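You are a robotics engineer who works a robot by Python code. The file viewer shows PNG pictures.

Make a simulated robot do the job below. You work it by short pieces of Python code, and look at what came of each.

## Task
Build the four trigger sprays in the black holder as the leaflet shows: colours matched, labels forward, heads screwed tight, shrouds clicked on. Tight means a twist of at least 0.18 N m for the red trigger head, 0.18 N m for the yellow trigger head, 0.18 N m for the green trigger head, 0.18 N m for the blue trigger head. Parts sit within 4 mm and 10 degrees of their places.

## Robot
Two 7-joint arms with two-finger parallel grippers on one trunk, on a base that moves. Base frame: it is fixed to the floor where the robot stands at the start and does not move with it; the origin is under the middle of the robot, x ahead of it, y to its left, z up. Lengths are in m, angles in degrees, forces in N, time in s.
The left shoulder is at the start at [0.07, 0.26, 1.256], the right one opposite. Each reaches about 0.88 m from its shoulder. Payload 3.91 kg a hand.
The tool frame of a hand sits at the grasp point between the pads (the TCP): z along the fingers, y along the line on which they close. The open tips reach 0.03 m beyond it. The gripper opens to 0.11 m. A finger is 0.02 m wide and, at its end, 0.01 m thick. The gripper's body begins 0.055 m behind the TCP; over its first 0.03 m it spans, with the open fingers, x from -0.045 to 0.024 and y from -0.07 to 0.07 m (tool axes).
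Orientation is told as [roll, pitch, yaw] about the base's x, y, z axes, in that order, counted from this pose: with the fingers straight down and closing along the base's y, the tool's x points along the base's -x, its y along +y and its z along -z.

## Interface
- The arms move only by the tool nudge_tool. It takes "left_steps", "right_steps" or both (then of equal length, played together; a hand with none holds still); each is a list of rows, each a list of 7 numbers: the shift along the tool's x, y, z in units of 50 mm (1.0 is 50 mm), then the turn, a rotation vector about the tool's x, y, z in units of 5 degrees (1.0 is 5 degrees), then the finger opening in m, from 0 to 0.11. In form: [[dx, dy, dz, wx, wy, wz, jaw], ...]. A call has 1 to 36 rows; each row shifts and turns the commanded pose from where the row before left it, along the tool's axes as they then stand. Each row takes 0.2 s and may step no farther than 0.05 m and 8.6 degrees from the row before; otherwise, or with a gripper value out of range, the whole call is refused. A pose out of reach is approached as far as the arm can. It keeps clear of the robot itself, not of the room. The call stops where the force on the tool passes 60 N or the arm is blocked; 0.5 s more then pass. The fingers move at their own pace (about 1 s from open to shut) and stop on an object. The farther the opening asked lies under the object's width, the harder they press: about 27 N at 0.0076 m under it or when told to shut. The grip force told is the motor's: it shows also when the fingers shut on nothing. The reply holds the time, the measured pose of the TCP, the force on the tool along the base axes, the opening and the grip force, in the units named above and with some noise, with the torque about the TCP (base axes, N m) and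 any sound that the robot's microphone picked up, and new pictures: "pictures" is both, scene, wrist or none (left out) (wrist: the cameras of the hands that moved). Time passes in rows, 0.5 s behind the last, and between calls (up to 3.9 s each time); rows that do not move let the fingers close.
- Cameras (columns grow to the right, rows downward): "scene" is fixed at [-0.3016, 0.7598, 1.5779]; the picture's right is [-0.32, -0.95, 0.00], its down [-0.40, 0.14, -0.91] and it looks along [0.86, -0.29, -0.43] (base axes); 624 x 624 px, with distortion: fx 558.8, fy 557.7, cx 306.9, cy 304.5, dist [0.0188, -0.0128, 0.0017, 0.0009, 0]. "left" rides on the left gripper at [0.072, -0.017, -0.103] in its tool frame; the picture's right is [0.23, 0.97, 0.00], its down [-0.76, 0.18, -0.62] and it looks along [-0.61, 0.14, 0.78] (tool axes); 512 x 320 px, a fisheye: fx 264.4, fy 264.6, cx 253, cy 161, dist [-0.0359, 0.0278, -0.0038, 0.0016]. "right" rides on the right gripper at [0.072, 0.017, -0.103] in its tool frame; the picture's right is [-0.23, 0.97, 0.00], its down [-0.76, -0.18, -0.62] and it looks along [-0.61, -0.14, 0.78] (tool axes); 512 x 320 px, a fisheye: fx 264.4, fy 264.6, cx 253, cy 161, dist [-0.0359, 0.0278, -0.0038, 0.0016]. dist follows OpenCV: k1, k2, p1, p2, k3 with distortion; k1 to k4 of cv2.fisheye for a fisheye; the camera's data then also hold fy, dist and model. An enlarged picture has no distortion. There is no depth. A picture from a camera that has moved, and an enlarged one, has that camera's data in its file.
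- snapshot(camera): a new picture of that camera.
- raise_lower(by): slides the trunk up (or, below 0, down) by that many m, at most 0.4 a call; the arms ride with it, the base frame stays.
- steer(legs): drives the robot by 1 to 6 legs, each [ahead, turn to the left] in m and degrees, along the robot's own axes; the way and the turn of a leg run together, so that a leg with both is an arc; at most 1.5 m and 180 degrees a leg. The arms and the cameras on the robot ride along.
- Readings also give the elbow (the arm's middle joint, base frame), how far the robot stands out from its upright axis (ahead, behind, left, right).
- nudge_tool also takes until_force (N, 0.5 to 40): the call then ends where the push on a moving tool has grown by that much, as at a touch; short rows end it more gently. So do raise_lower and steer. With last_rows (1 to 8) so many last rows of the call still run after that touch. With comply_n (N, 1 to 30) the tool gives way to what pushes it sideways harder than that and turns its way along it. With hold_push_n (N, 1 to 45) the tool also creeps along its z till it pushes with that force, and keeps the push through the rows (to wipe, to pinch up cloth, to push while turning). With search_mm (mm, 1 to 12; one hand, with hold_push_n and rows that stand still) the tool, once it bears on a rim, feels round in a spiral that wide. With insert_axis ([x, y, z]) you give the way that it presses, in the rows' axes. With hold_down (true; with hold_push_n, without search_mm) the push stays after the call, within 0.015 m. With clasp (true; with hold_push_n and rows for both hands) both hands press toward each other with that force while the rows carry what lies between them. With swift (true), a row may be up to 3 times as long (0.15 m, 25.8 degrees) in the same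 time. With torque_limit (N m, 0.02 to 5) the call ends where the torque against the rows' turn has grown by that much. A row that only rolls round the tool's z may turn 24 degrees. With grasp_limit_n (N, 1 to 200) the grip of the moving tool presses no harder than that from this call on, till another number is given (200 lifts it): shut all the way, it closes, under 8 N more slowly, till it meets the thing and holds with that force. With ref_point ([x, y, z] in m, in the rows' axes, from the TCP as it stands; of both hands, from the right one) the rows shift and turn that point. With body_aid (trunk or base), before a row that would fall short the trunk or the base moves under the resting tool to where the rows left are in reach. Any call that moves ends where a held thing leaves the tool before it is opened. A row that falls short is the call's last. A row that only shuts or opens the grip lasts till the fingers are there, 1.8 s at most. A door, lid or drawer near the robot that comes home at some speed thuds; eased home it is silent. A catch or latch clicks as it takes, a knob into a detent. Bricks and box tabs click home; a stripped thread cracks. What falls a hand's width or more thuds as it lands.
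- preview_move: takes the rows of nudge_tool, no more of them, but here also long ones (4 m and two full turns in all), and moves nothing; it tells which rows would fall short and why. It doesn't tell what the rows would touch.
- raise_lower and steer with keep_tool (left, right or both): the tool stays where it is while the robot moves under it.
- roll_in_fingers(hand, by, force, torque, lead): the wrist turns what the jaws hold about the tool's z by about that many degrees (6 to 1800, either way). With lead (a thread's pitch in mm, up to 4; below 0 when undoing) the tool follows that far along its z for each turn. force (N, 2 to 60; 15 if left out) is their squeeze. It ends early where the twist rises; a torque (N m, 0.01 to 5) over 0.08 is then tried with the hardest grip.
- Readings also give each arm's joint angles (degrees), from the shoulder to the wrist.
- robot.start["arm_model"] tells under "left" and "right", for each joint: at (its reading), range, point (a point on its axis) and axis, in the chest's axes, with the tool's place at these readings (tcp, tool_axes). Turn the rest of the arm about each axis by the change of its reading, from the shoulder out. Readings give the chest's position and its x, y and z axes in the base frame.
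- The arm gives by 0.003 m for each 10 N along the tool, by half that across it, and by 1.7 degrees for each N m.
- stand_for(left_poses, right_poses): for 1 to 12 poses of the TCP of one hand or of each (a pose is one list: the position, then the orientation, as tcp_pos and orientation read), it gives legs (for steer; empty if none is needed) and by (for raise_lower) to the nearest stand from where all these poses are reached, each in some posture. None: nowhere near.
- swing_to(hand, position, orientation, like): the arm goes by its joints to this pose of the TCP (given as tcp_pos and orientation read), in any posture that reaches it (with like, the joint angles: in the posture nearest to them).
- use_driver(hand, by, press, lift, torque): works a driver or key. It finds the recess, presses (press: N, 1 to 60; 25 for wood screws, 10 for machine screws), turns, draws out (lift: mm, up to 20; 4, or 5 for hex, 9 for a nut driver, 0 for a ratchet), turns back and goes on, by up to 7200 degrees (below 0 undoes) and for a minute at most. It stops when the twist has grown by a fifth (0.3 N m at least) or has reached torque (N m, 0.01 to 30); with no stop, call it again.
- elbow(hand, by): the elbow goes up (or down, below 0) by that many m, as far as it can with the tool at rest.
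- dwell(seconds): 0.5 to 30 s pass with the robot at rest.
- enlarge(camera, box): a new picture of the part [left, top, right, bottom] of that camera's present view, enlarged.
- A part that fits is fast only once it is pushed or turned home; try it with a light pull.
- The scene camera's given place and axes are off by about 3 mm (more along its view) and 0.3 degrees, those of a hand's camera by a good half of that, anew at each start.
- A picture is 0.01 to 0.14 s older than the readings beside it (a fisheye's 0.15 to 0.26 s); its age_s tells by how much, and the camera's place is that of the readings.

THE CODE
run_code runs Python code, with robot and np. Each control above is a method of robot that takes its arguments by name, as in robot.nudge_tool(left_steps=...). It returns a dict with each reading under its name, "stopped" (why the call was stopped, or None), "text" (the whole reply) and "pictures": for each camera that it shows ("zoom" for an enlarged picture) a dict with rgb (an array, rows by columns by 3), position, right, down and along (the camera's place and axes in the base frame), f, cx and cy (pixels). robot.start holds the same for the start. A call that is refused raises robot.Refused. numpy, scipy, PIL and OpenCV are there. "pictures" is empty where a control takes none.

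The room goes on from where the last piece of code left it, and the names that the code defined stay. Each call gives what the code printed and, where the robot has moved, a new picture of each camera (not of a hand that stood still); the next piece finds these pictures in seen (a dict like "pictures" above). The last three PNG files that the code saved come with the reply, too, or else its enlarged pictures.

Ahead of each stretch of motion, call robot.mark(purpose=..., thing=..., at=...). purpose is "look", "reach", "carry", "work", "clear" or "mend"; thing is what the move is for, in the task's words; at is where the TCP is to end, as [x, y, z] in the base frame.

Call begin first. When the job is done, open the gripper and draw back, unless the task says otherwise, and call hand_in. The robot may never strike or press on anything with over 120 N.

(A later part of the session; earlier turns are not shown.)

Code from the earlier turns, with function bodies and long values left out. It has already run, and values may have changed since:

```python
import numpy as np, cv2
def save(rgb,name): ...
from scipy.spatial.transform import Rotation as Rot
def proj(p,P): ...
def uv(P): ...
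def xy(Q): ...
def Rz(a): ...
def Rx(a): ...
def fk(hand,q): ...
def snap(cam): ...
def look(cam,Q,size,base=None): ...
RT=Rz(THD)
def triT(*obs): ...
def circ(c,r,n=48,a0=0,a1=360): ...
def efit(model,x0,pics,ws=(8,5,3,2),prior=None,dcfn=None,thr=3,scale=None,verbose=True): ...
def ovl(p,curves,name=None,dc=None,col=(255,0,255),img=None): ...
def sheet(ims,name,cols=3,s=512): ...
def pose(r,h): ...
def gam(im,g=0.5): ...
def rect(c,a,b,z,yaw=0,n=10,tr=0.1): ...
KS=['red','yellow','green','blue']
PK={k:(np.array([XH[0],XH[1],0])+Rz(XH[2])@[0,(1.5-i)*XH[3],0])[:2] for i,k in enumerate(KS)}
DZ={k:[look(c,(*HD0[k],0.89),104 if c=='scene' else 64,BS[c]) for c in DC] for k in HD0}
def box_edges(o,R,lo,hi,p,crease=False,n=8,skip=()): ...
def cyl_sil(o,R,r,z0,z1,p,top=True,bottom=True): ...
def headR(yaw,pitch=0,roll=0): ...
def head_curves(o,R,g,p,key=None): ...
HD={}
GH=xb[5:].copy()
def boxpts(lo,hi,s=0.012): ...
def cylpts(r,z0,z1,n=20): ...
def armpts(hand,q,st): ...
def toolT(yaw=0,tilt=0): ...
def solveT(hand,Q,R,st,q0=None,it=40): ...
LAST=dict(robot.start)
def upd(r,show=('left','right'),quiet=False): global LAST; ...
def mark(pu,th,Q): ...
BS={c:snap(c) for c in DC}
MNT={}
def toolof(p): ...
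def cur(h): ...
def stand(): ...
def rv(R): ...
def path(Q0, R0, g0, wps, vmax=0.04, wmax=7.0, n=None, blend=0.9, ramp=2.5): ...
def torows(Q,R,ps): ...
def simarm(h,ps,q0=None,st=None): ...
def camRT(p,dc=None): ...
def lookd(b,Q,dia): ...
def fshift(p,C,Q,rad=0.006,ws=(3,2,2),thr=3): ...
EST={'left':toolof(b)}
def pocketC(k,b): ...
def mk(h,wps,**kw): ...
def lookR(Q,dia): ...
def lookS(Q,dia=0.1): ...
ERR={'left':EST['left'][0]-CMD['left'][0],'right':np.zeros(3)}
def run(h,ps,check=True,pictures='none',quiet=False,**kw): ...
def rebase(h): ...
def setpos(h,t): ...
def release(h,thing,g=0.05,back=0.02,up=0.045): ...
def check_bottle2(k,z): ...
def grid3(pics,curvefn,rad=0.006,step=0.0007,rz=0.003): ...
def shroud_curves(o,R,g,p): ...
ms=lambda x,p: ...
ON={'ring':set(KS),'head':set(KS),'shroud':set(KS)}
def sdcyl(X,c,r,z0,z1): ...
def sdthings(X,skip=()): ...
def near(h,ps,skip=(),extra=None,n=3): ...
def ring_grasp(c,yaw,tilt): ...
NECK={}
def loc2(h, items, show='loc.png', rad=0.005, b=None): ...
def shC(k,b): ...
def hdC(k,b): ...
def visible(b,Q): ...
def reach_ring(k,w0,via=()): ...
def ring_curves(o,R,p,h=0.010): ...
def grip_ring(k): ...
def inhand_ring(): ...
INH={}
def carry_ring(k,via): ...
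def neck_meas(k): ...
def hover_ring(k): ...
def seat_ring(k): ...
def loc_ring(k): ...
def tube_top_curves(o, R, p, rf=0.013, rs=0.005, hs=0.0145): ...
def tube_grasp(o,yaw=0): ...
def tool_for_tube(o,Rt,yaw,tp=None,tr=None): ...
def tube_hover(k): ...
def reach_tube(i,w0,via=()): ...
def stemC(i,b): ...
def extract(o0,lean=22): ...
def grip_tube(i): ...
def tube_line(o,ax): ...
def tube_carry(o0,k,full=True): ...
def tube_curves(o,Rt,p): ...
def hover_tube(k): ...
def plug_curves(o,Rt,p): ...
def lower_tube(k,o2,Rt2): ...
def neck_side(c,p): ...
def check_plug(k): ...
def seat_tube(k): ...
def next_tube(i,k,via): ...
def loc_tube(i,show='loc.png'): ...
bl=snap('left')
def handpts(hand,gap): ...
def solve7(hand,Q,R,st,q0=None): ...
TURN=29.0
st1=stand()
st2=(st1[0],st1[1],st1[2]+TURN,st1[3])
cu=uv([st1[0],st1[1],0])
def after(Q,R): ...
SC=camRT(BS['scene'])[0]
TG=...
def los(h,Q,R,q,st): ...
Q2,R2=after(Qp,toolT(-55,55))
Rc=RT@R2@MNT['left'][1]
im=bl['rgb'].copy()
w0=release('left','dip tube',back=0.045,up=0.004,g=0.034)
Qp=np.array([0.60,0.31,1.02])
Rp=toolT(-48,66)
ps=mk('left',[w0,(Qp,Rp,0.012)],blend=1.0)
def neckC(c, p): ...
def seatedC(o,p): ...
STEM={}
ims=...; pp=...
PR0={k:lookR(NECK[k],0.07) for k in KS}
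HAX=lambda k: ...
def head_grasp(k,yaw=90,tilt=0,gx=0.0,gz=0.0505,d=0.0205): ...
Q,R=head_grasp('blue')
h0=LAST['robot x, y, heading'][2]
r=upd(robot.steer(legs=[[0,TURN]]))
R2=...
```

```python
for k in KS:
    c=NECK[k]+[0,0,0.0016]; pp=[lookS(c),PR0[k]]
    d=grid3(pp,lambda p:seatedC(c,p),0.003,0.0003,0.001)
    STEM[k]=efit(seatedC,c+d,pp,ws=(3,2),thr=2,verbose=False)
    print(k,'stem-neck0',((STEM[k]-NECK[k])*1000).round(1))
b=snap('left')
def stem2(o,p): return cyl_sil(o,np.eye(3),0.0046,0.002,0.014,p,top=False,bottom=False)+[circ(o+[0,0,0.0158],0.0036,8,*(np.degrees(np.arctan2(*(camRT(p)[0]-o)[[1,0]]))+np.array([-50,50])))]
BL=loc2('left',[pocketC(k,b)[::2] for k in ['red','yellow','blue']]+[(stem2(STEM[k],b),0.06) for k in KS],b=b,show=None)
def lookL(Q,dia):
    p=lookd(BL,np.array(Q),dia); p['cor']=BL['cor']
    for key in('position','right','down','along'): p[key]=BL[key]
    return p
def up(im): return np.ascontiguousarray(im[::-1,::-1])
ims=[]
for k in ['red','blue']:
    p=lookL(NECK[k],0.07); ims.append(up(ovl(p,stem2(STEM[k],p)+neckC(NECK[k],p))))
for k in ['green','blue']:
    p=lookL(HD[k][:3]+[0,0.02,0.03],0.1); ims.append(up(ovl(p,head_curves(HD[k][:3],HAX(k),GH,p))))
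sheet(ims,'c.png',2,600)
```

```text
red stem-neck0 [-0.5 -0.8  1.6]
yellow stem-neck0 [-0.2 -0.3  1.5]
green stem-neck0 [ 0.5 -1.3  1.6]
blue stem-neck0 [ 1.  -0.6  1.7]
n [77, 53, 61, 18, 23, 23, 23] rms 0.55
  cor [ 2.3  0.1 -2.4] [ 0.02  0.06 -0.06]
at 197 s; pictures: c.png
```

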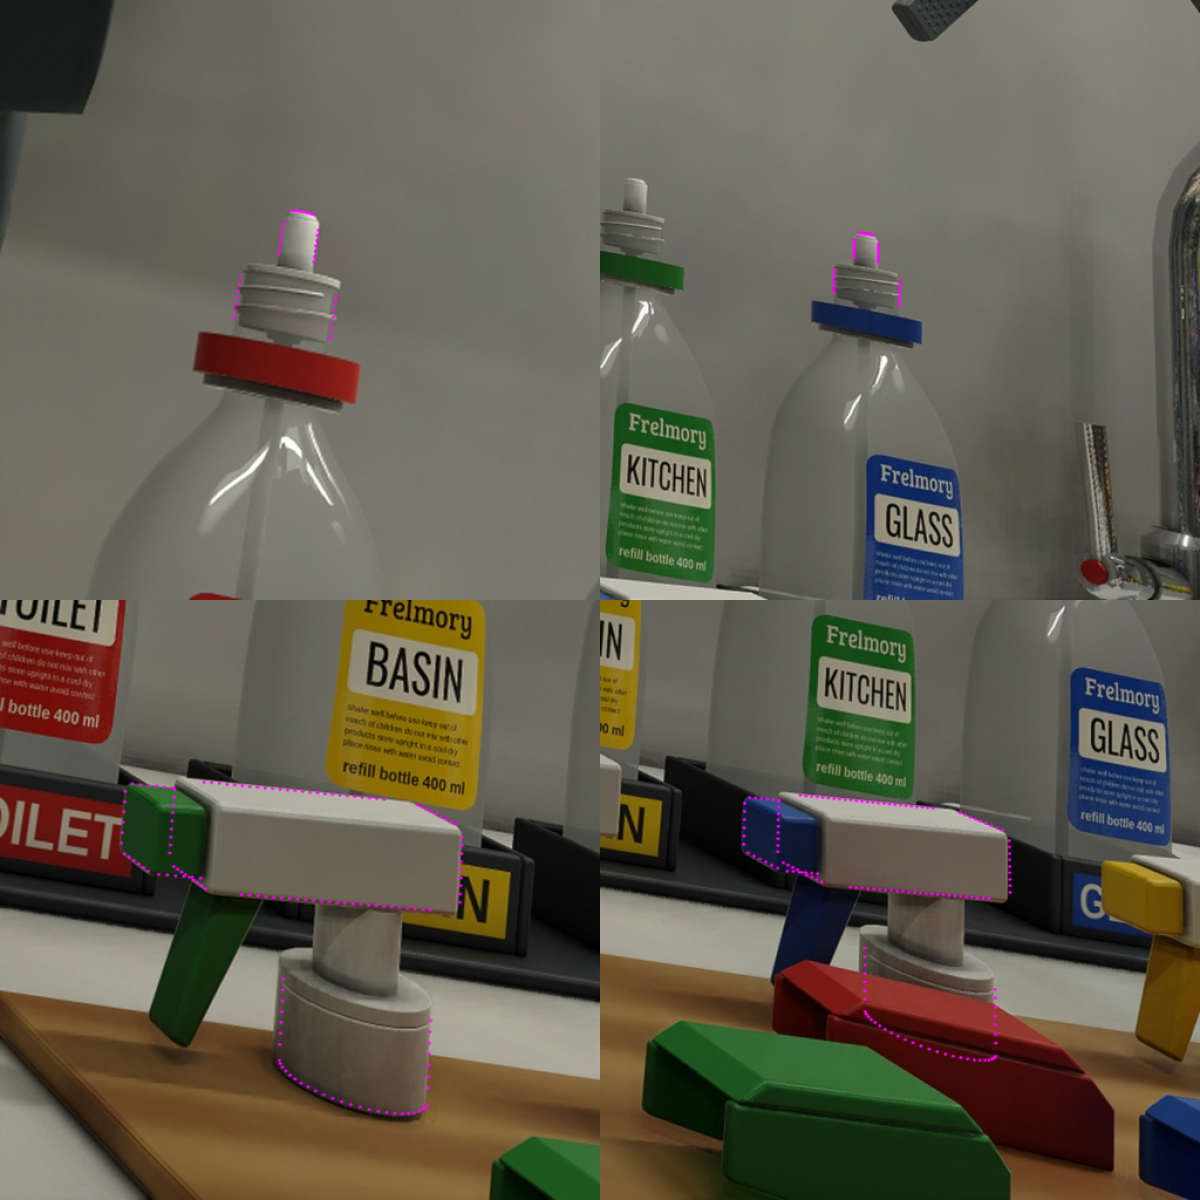

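```python
pg=lookL(HD['green'][:3]+[0,0.02,0.03],0.1); pr_=lookL(HD['red'][:3]+[0,0.02,0.03],0.1)
sg=lookS(HD['green'][:3]+[0,0.02,0.03])
def cap_curves(o,R,p,rc,hc,rn,zb):
    cam=R.T@(camRT(p)[0]-o); az=np.degrees(np.arctan2(cam[1],cam[0]))
    C=cyl_sil(o,R,rc,0,hc,p,top=False)
    C+=[circ((0,0,hc),rc,24,az-85,az+85)@R.T+o]
    if abs(cam[2])<0.8*np.hypot(cam[0],cam[1]): C+=cyl_sil(o,R,rn,hc+0.002,hc+0.011,p,top=False,bottom=False)
    return C
def mfull(x,p):
    o=x[:3]; Rb=headR(x[3],x[4]); Rc=headR(x[3],x[5]); g=np.r_[x[6:15],x[15],x[16]]
    return head_curves(o,Rb,g,p,'_sel')[:-3]+cap_curves(o,Rc,p,x[15],x[16],x[17],0)
pics=DZ['green']+[pg,sg]
x0=np.r_[HD['green'][:5],HD['green'][4],GH[:9],0.0163,0.023,0.009]
x=efit(mfull,x0,pics,ws=(6,4,3,2),thr=1.5); print(x)
sheet([ovl(p,mfull(x,p)) for p in pics]+[up(pr_['rgb'])],'c.png',3,600)
print('trigger tip',triT((pg,511-185*512/600,511-(1046-600)*512/600),(DZ['green'][0],222*1.219,(874-512)*1.219)))
```

```text
n [159, 162, 172, 179, 159] rms 0.65
[0.6484 0.2171 0.8569 0.7121 3.1366 2.8361 0.0203 0.046  0.009  0.0396 0.059  0.0594 0.0073 0.042  0.0573 0.0167 0.0213 0.0096]
trigger tip (array([0.644 , 0.2638, 0.8604]), [0.9, 0.9])
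at 197 s; pictures: c.png
```

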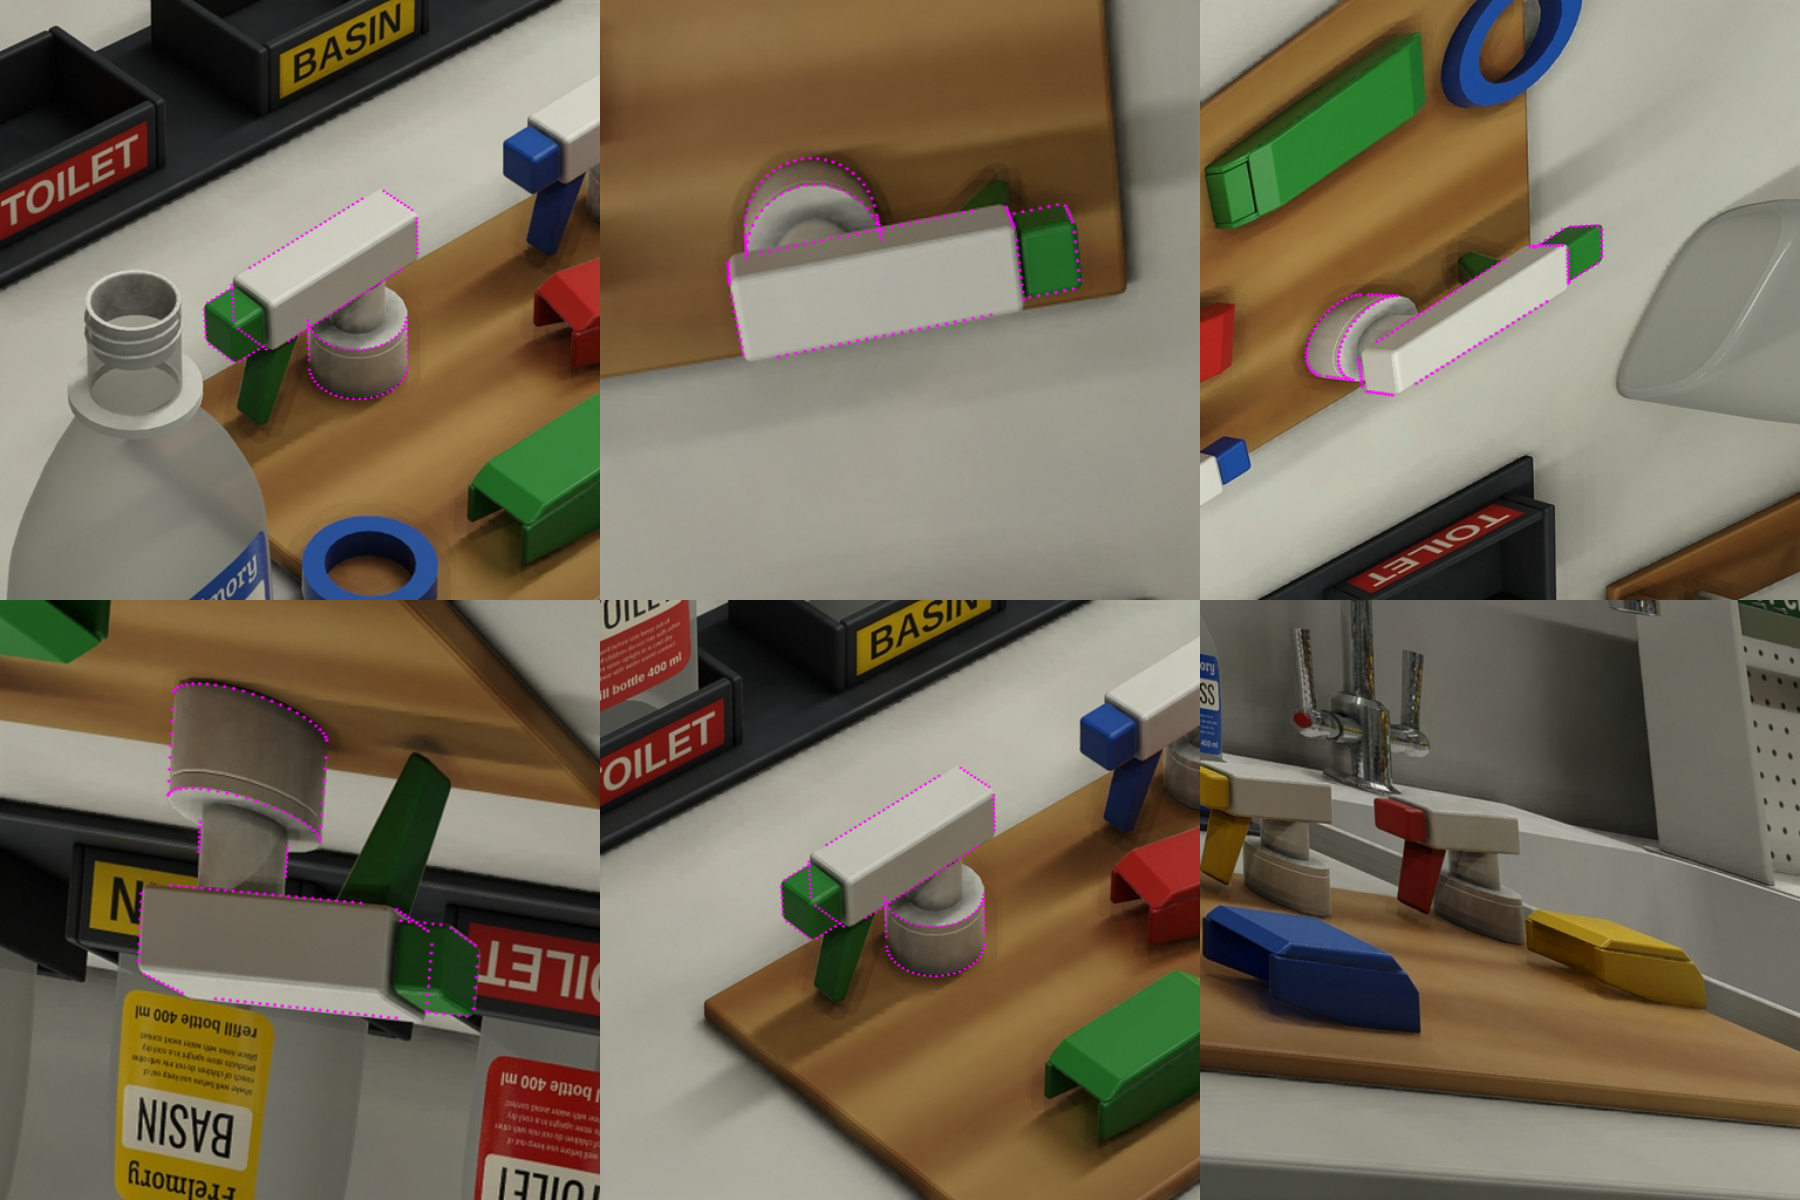

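```python
GH=np.r_[x[6:15],x[15],x[16]]; RN=x[17]
def head_all(o,R,p,key='_sel'): return head_curves(o,R,GH,p,key)[:-3]+cap_curves(o,R,p,GH[9],GH[10],RN,0)
for k in KS:
    ps=[DZ[k][0],DZ[k][2]]+([DZ[k][1]] if k!='yellow' else [])+[lookS(HD[k][:3]+[0,0.02,0.03])]
    y=efit(lambda y,p:head_all(y[:3],headR(y[3],3.05),p),HD[k][:4],ps,ws=(4,3,2),thr=1.5,verbose=False); HD[k]=np.r_[y,3.05]; print(k,HD[k])
Q,R=head_grasp('blue',270,gz=0.0495); Qp=Q+[0,0,0.03]
mark('reach','blue trigger head',Q)
ps=mk('right',[((0.675,-0.06,1.13),toolT(170,15),0.06),(Qp+[0,-0.005,0.04],toolT(255,0),0.04),(Qp,R,0.036,0.8)],blend=1.5,wmax=8); simarm('right',ps); print(near('right',ps))
print(robot.preview_move(right_steps=torows(*EST['right'],ps))['text'])
```

```text
red [ 0.6482 -0.1896  0.8577  0.4245  3.05  ]
yellow [ 0.6483 -0.0542  0.8573  0.6501  3.05  ]
green [0.6483 0.2171 0.857  0.7081 3.05  ]
blue [0.6484 0.0814 0.8572 0.7683 3.05  ]
  sim right 27 rows; err 0.000 margin 21 hand-shelf 0.138 arm-shelf 0.150 q7 -70..75 end q [  92.    9. -122.   93.  -61.    1.  -70.]
[('head blue', 13.9), ('shroud red', 48.1), ('head yellow', 66.6)]
every row is in reach
at 197 s; pictures: scene, 516_zoom.png, 517_zoom.png, 518_zoom.png
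```

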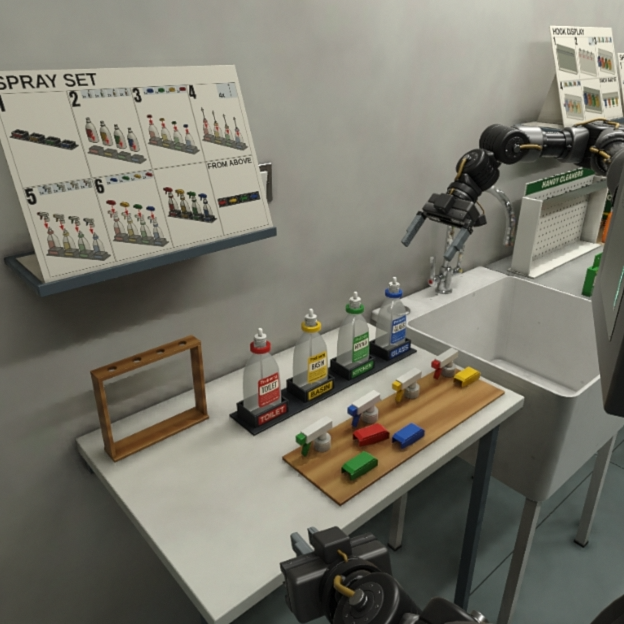

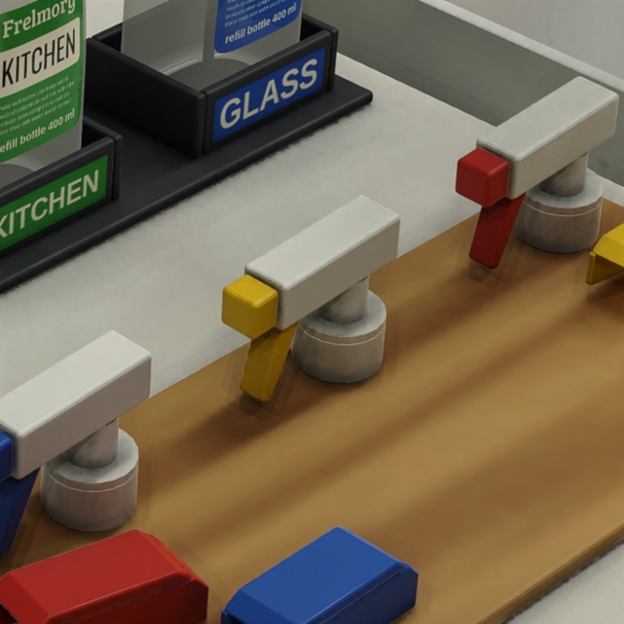

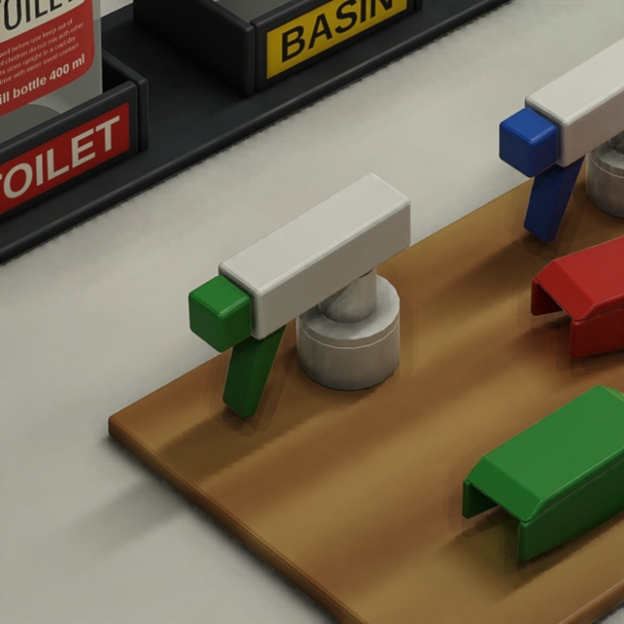

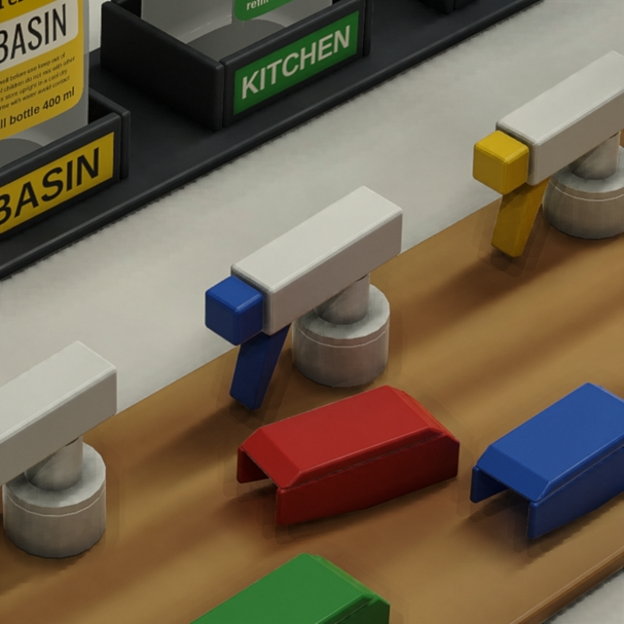

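```python
run('right',ps)
def hdC(k,b): return (head_all(HD[k][:3],HAX(k),dict(b)),0.10)
b=snap('right')
b=loc2('right',[hdC('blue',b),shC('red',b),shC('blue',b)],b=b); setpos('right',toolof(b)[0]); print(np.degrees(rv(toolof(b)[1]@EST['right'][1].T)))
def finger_curves(t,R,gap,p):
    C=[]
    for sy in(-1,1):
        lo,hi=sorted([sy*(gap/2+0.0012),sy*(gap/2+0.0102)])
        C+=[e[3] for e in box_edges(t,R,[-.01,lo,0.004],[.01,hi,0.0297],p) if e[1]!=e[2] and not(e[0][0]!=2 and e[0][2]<0)]
    return C
t,R=EST['right']; pp=[lookS(t+R[:,2]*0.03),lookL(t+R[:,2]*0.03,0.1)]
sheet([ovl(p,finger_curves(t,R,0.036,p)) for p in pp],'c.png',2,600)
```

```text
t 203.0 stopped: None
  right [0.6478 0.0839 0.9555] rpy [ -0.3  -3.2 -89.1] gap 0.0366 grip 0.0 F [ 0.6 -0.2 -0.1] T [ 0.02  0.   -0.03] q [  94.    8. -127.   94.  -56.    3.  -69.]
  > right joints allow a turn about the tool's z of: [250.0, -110.0]
n [105, 91, 91] rms 0.67
  cor [ 2.6  2.  -0.6] [ 0.1   0.19 -0.25]
  err mm [ 0.8 -0.9 -2.5]
[ 0.054   0.5621 -0.1032]
at 203 s; pictures: scene, right, loc.png, c.png
```

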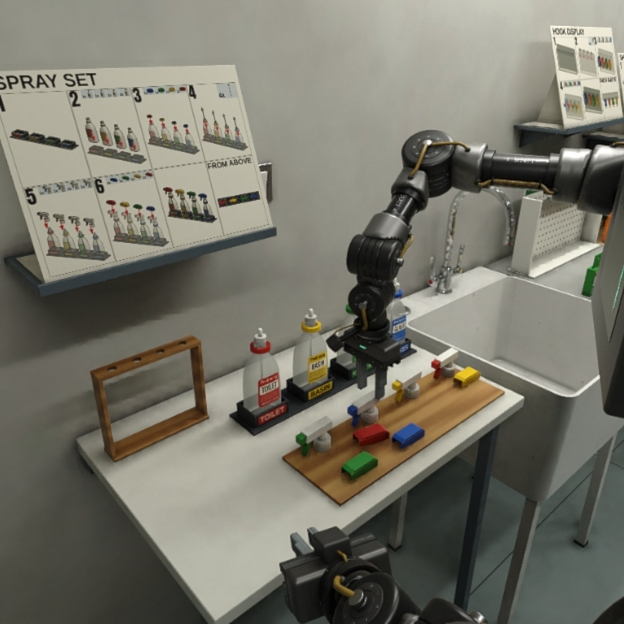

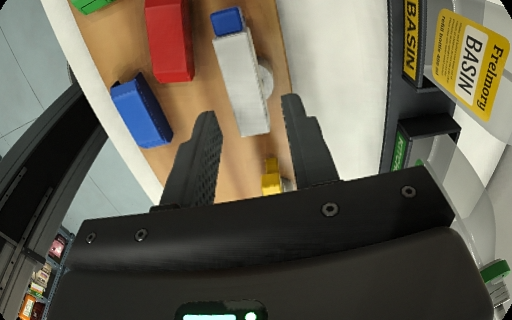

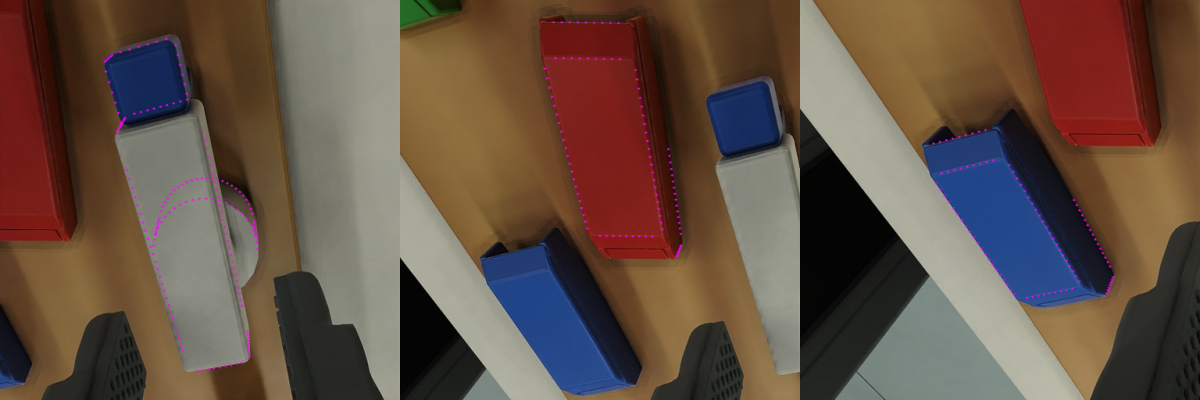

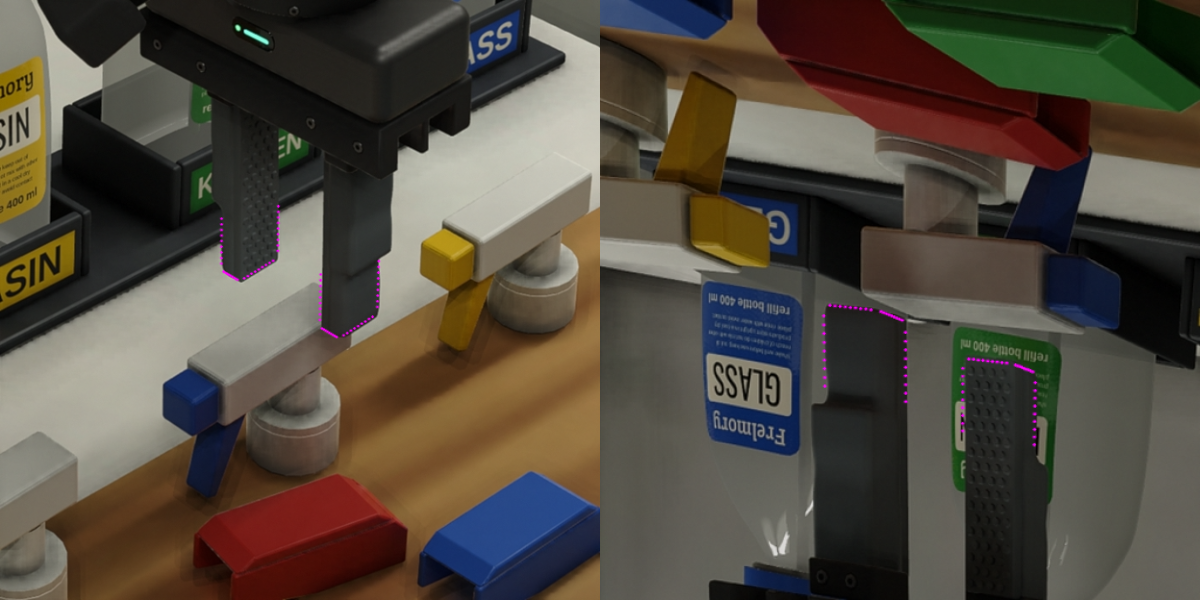

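```python
COL={}
for k in KS:
    c=NECK[k]+[0,0,-0.018]; pp=[lookS(c),PR0[k],lookL(c,0.07)]
    f=lambda x,p:cyl_sil(x,np.eye(3),0.021,-0.010,0,p)
    d=grid3(pp,lambda p:f(c,p),0.003,0.0003,0.001); COL[k]=efit(f,c+d,pp,ws=(3,2),thr=2,verbose=False); print(k,((COL[k]-NECK[k])*1000).round(1))
HEADPTS=np.vstack([boxpts([-.0203,-.009,.0396],[.0594,.009,.059],.01),cylpts(.0167,0,.021,16),boxpts([.03,-.005,.003],[.05,.005,.04],.01)])
def grip_head(k,Q,R,g=0.034,F=26):
    ps=mk('right',[(Q,R,g,0.35)],ramp=1.5)
    r=run('right',ps+[(Q,R,0.0)],grasp_limit_n=F)
    INH['p']=R.T@(HD[k][:3]-Q); INH['R']=R.T@HAX(k); ON['head'].discard(k); return r
def tool_for(o,Rw):
    R=Rw@INH['R'].T; return np.array(o)-R@INH['p'],R
def carry_head(k,yaw,via):
    Q,R=EST['right']; Rw=headR(yaw); c=NECK[k]
    mark('carry',k+' trigger head',tool_for(c-[0,0,0.012],Rw)[0])
    w=[(Q+[0,0,0.07],R,0.0)]+[(*tool_for(v,headR(a)),0.0) for v,a in via]+[(*tool_for(c+[0,0,0.032],Rw),0.0),(*tool_for(c+[0,0,0.007],Rw),0.0,0.3)]
    ps=mk('right',w,blend=0.9); simarm('right',ps)
    nn=near('right',[(a,b_,0.018) for a,b_,_ in ps[2:]],extra=HEADPTS@INH['R'].T+INH['p']); print(nn); assert nn[0][1]>3
    return run('right',ps)
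Q,R=head_grasp('blue',270,gz=0.0495)
r=grip_head('blue',Q,R); assert 0.014<r['right_finger_gap']<0.021
r=carry_head('blue',0,[((0.70,-0.06,1.06),0),((0.775,-0.145,1.075),0)])
```

```text
red [  0.1  -0.2 -18.5]
yellow [  0.6  -1.5 -18.7]
green [  1.1  -1.4 -18.4]
blue [  0.5  -0.3 -18.4]
t 204.6 stopped: None
  right [0.6468 0.0855 0.9289] rpy [ -0.3  -3.2 -89.1] gap 0.0189 grip 26.6 F [ 0.6 -0.2  0.5] T [ 0.02 -0.03  0.02] q [  91.    6. -128.   91.  -55.    2.  -70.]
  > right joints allow a turn about the tool's z of: [250.0, -110.0]
  sim right 16 rows; err 0.000 margin 14 hand-shelf 0.120 arm-shelf 0.142 q7 -108..-67 end q [ 116.   47. -128.   96.  -70.   15. -108.]
[('bottle blue', 7.4), ('head yellow', 48.9), ('shroud red', 50.5)]
t 208.3 stopped: None
  right [ 0.8142 -0.1703  1.119 ] rpy [ -0.2  -0.2 -90.1] gap 0.0192 grip 27.4 F [ 0.3 -0.3  0.9] T [0.01 0.02 0.01] q [ 116.   47. -129.   96.  -69.   16. -107.]
  > right joints allow a turn about the tool's z of: [280.0, -70.0]
at 208 s; pictures: scene, right, 535_zoom.png, 536_zoom.png, 537_zoom.png
```

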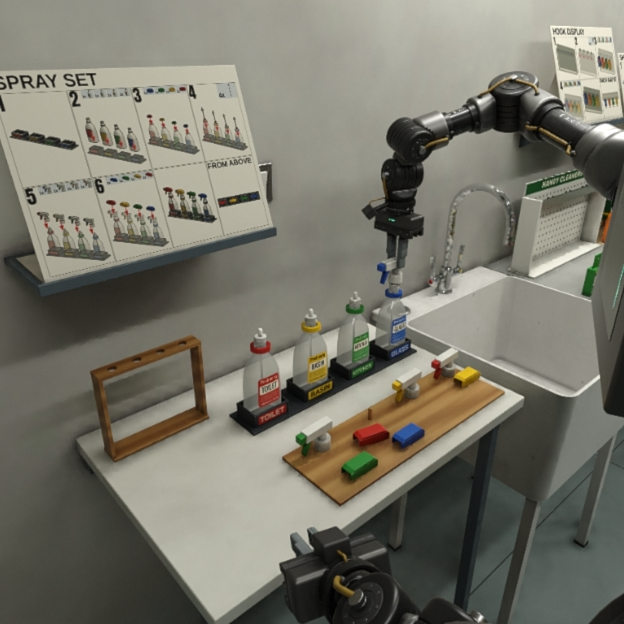

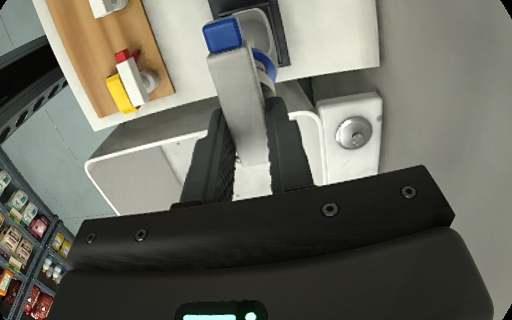

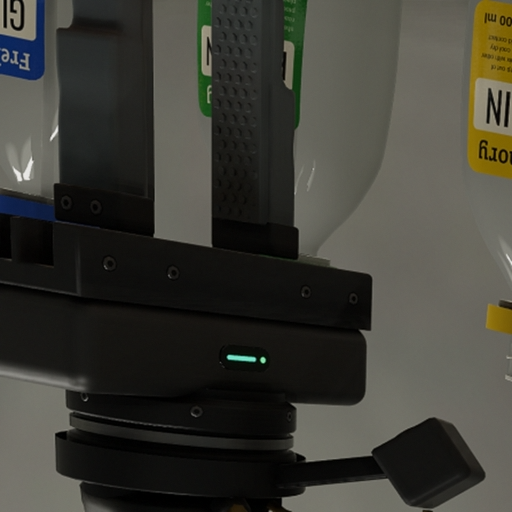

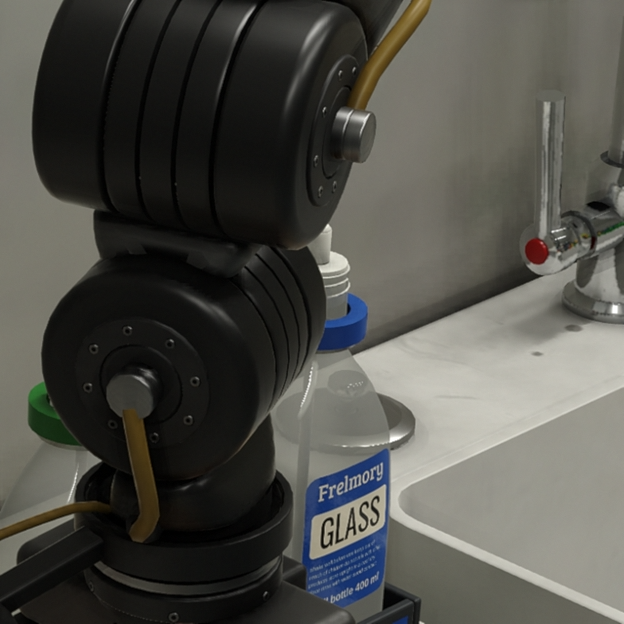

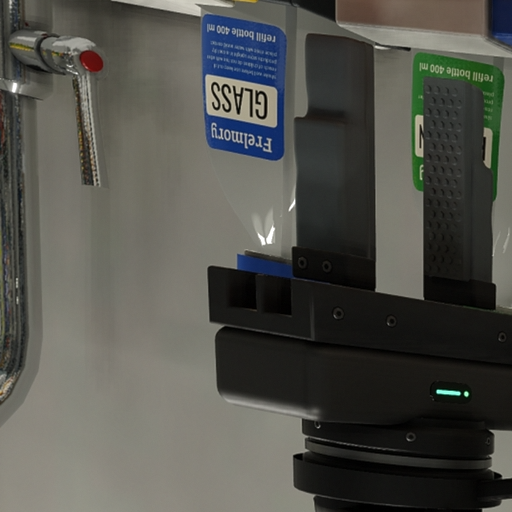

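```python
def head_meas(k,o=None,Rw=None,free=True,show='c.png',rad=0.005,own=False):
    if o is None:
        Q,R=EST['right']; o=Q+R@INH['p']; Rw=R@INH['R']
    c=o+Rw@[0.01,0,0.02]; pp=[lookS(c),lookL(c,0.11)]
    d=grid3(pp,lambda p:head_all(o,Rw,p),rad,0.0004,0.004)
    m=lambda x,p:head_all(x[:3],Rot.from_rotvec(np.radians(x[3:])).as_matrix()@Rw,p)
    x=efit(m,np.r_[o+d,0,0,0],pp,ws=(4,3,2),thr=1.5,prior=lambda x:x[3:]/np.array([0.7,0.7,2.0]))
    R2=Rot.from_rotvec(np.radians(x[3:])).as_matrix()@Rw
    yaw=np.degrees(np.arctan2(-R2[0,0],R2[1,0]))
    print('  cap-neck mm',((x[:3]-NECK[k])*1000).round(1),'axis lean deg',np.degrees(R2[:2,2]).round(2),'yaw',round(yaw,1))
    if show:
        ims=[ovl(p,m(x,p)+neckC(NECK[k],p)) for p in pp]; ims[1]=up(ims[1])
        if own: br=snap('right'); ims.append(lookd(br,o,0.07)['rgb'])
        sheet(ims,show,len(ims),624)
    return x[:3],R2
o,Rw=head_meas('blue',own=True)
```

```text
n [157, 168] rms 0.8
  cap-neck mm [ 1.  -3.6  8. ] axis lean deg [-0.57  0.87] yaw -1.1
at 208 s; pictures: c.png
```

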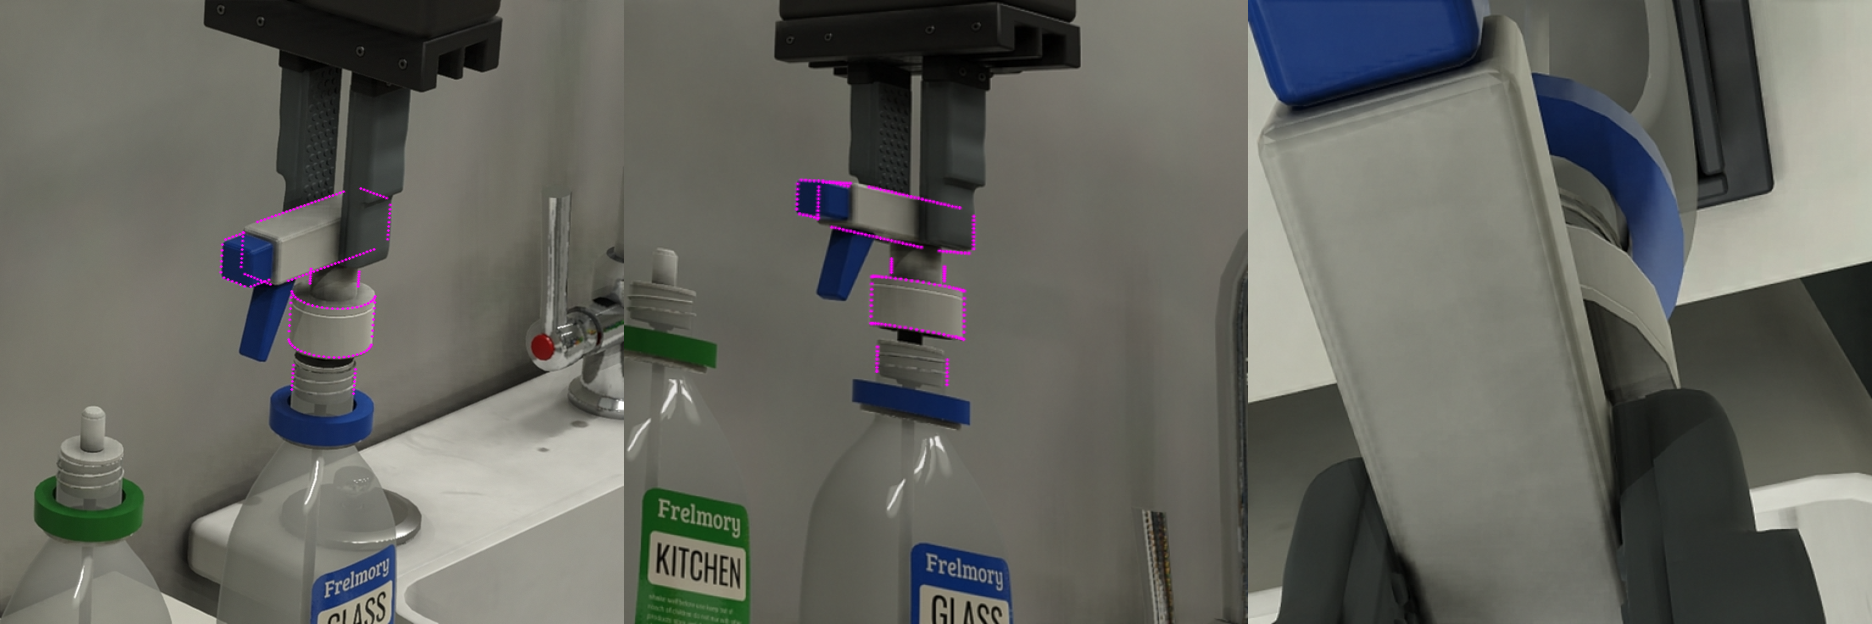

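```python
def collar_meas(k):
    c=NECK[k]+[0,0,-0.0184]; pp=[lookS(c),PR0[k],lookL(c,0.07)]
    f=lambda x,p:cyl_sil(x,np.eye(3),0.021,-0.010,0,p)
    d=grid3(pp,lambda p:f(c,p),0.003,0.0003,0.001); COL[k]=efit(f,c+d,pp,ws=(3,2),thr=2,verbose=False); print('collar',k,((COL[k]-NECK[k])*1000).round(1))
for k in KS: collar_meas(k)
br=snap('right'); Q,R=EST['right']
t,_=toolof(br); br['cor']=np.r_[Q-t,0,0,0]
pc=lookd(br,NECK['blue']+[0.005,0,0],0.06); pc['cor']=br['cor']
Cc=[circ(COL['blue'],0.021,30,-5,85),circ(COL['blue'],0.014,16,15,75)]
c1,C1=fshift(pc,Cc,COL['blue'],0.006,thr=1.5)
o0=Q+R@INH['p']; Ck=[circ(o0+[0,0,0.0213],0.0167,20,-5,60),circ(o0,0.0167,14,20,60)]
c2,C2=fshift(pc,Ck,o0,0.003,thr=1.5)
print('collar shift',(c1-COL['blue'])*1000,'cap shift',(c2-o0)*1000,'est cap-neck',(o0-NECK['blue'])*1000)
ovl(pc,C1+C2,'c.png')
b=snap('right'); b=loc2('right',[hdC('red',b),shC('yellow',b),(Cc,0.06),([rect(PK['blue'],0.0332,0.0451,0.8831)[2][:6]],0.1)],b=b); print((toolof(b)[0]-Q)*1000)
```

```text
collar red [  0.1  -0.  -18.4]
collar yellow [  0.6  -1.4 -18.6]
collar green [  1.2  -1.2 -18.5]
collar blue [  0.5  -0.2 -18.4]
collar shift [-1.349   1.9247 -0.5807] cap shift [-0.2857 -0.7028  0.3257] est cap-neck [0. 0. 7.]
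n [122, 76, 43, 6] rms 0.75
  cor [ 2.9 -0.5 -0.6] [ 0.   -0.01  0.13]
[ 1.3298 -2.0377  0.0593]
at 208 s; pictures: c.png, loc.png
```

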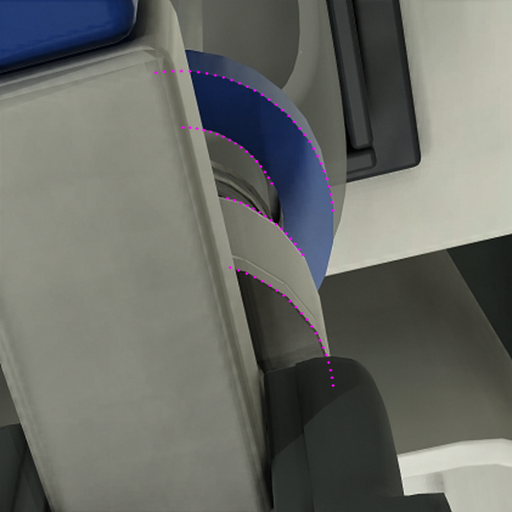

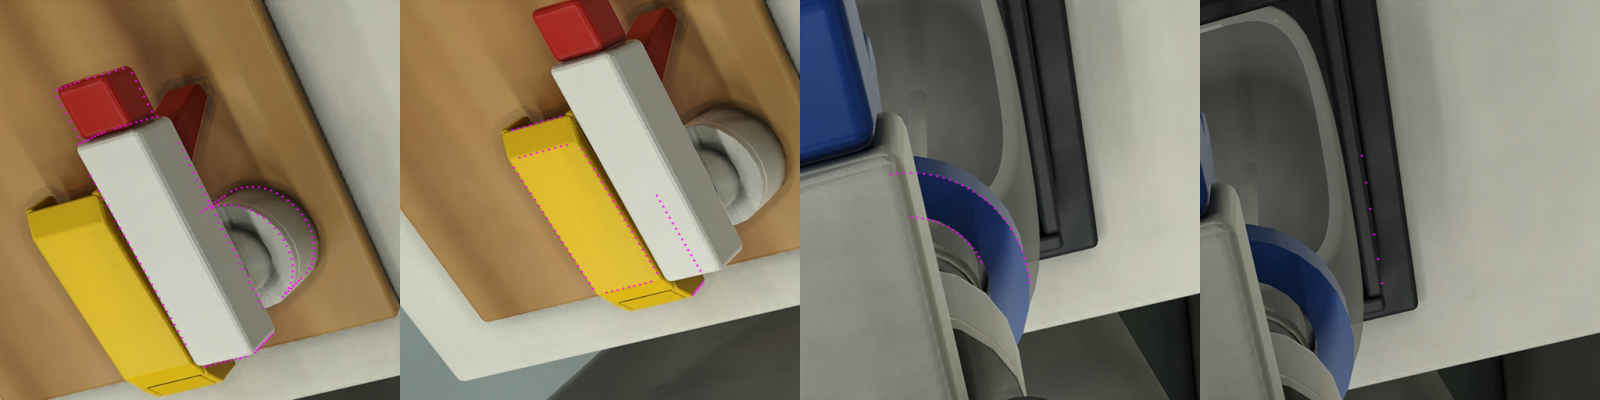

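```python
def set_head(o,Rw,dq=None):
    Q,R=EST['right']
    if dq is None: dq=o+Rw[:,2]*0.05-(Q+R@INH['p']+(R@INH['R'])[:,2]*0.05)
    setpos('right',Q+dq); Q=EST['right'][0]; INH['p']=R.T@(o-Q); INH['R']=R.T@Rw; print('  in hand',INH['p']*1000)
set_head(NECK['blue']+np.array([1.0,-3.2,8.0])/1000,Rx(-0.8)@headR(0),np.array([1.2,-2.3,0.5])/1000)
def seat_head(k,yaw,depth=0.0165):
    Rw=headR(yaw); c=NECK[k]; Q,R=EST['right']; h=(Q+R@INH['p'])[2]-c[2]
    Q1,R1=tool_for(c+[0,0,h-0.001],Rw); mark('carry',k+' trigger head',Q1-[0,0,0.018])
    ps=path(Q,R,0.0,[(Q1,R1,0.0)],n=2)+path(Q1,R1,0.0,[(*tool_for(c+[0,0,-depth],Rw),0.0,0.07)],ramp=1.5)
    r=run('right',ps,until_force=3); Q,R=EST['right']; print('  cap bottom vs mouth mm',((Q+R@INH['p']-c)*1000).round(1)); return r
r=seat_head('blue',0)
o,Rw=head_meas('blue',own=True,rad=0.002)
```

```text
err mm [ 2.  -3.2 -2. ]
  in hand [-0.9 -0.2 69.5]
t 210.1 stopped: stopped in row 6 (right hand): the force on the tool changed by as much as was asked; the commanded pose now lies on the row's line, as far along as the tool got
  right [ 0.8136 -0.167   1.1134] rpy [ -0.3   0.5 -90.1] gap 0.0192 grip 27.4 F [ 0.3 -0.2 -0.1] T [ 0.03 -0.02  0.03] q [ 115.   47. -129.   96.  -68.   15. -107.]
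  > right joints allow a turn about the tool's z of: [280.0, -70.0]
  > stopped in row 6 (right hand): the force on the tool changed by as much as was asked; the commanded pose now lies on the row's line, as far along as the tool got
  est [ 0.8149 -0.1691  1.1116] meas [ 0.8155 -0.1705  1.1116]
  cap bottom vs mouth mm [0.  0.  1.1]
n [159, 168] rms 0.76
  cap-neck mm [ 0.6 -0.1  2.4] axis lean deg [-0.19  0.28] yaw -0.6
at 210 s; pictures: scene, right, c.png
```

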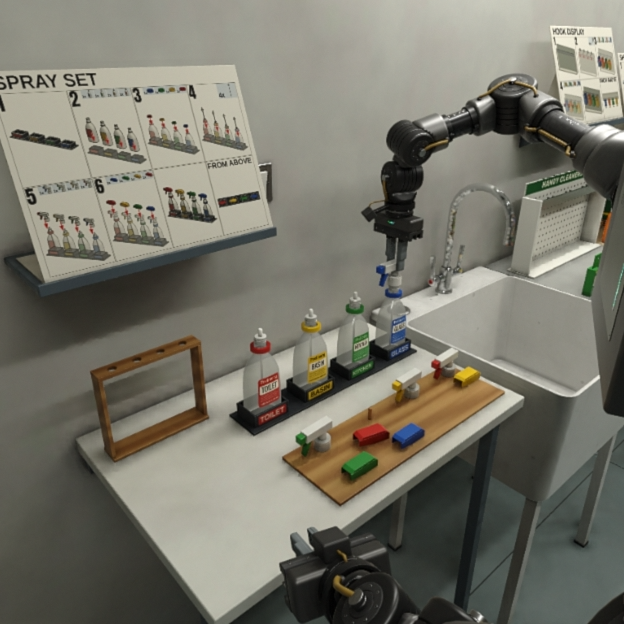

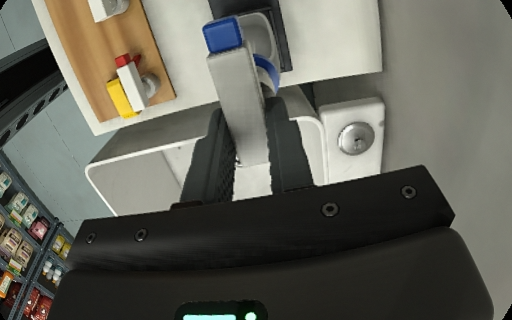

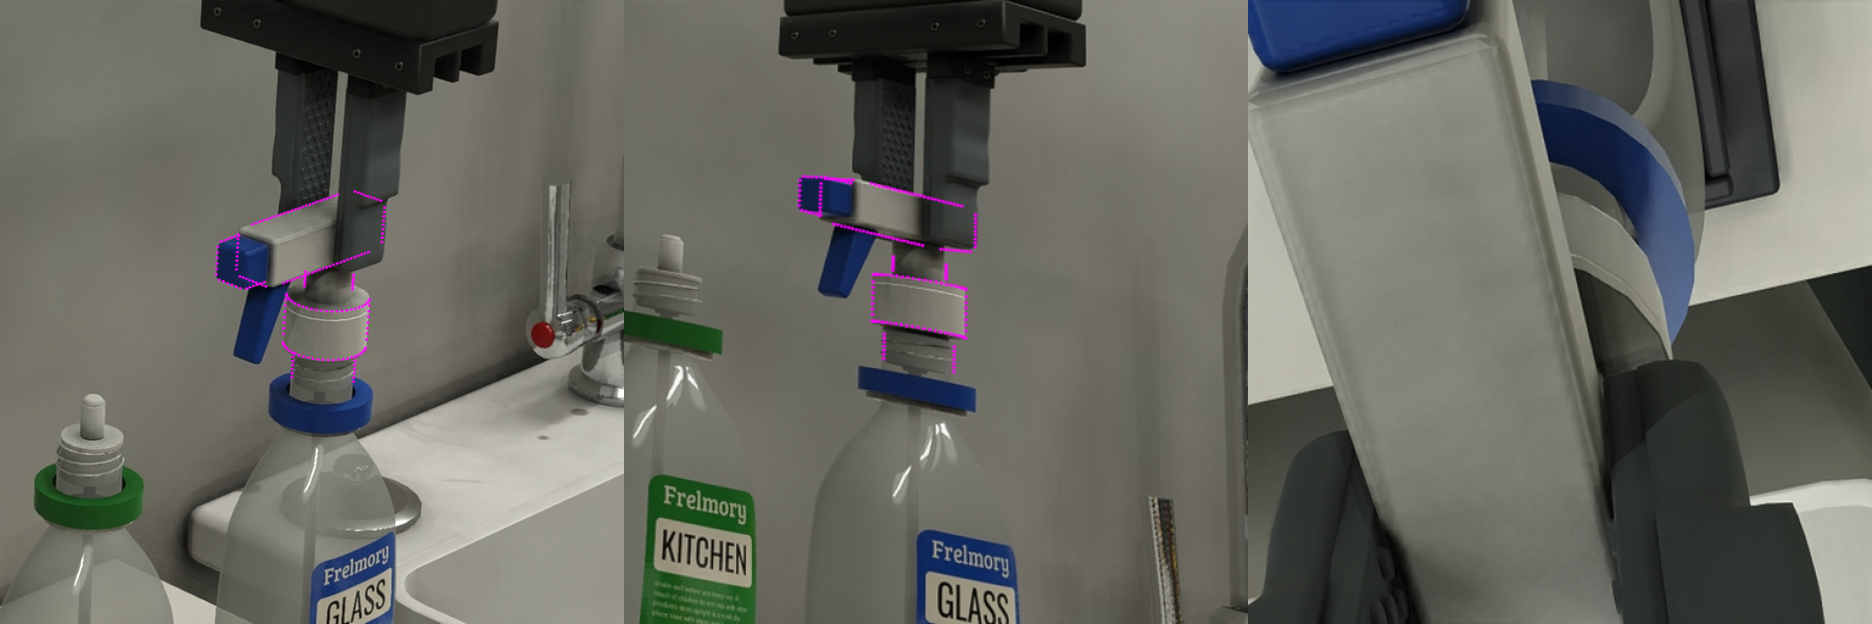

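```python
c=NECK['blue']; p=look('left',c,26,BL); p['cor']=BL['cor']; p2=look('scene',c,40,BS['scene'])
print(p['f'],p2['f'])
sheet([up(gam(p['rgb'],0.7)),gam(p2['rgb'],0.7)],'c.png',2,700)
r=upd(robot.dwell(seconds=0.5),('right',))
```

```text
1910.0 8697.7
t 210.6 stopped: None
  right [ 0.8134 -0.167   1.1133] rpy [ -0.3   0.5 -90.1] gap 0.0192 grip 27.3 F [-0.   0.2  0.4] T [ 0.03 -0.01 -0.04] q [ 115.   47. -129.   96.  -68.   15. -107.]
at 211 s; pictures: scene, c.png
```

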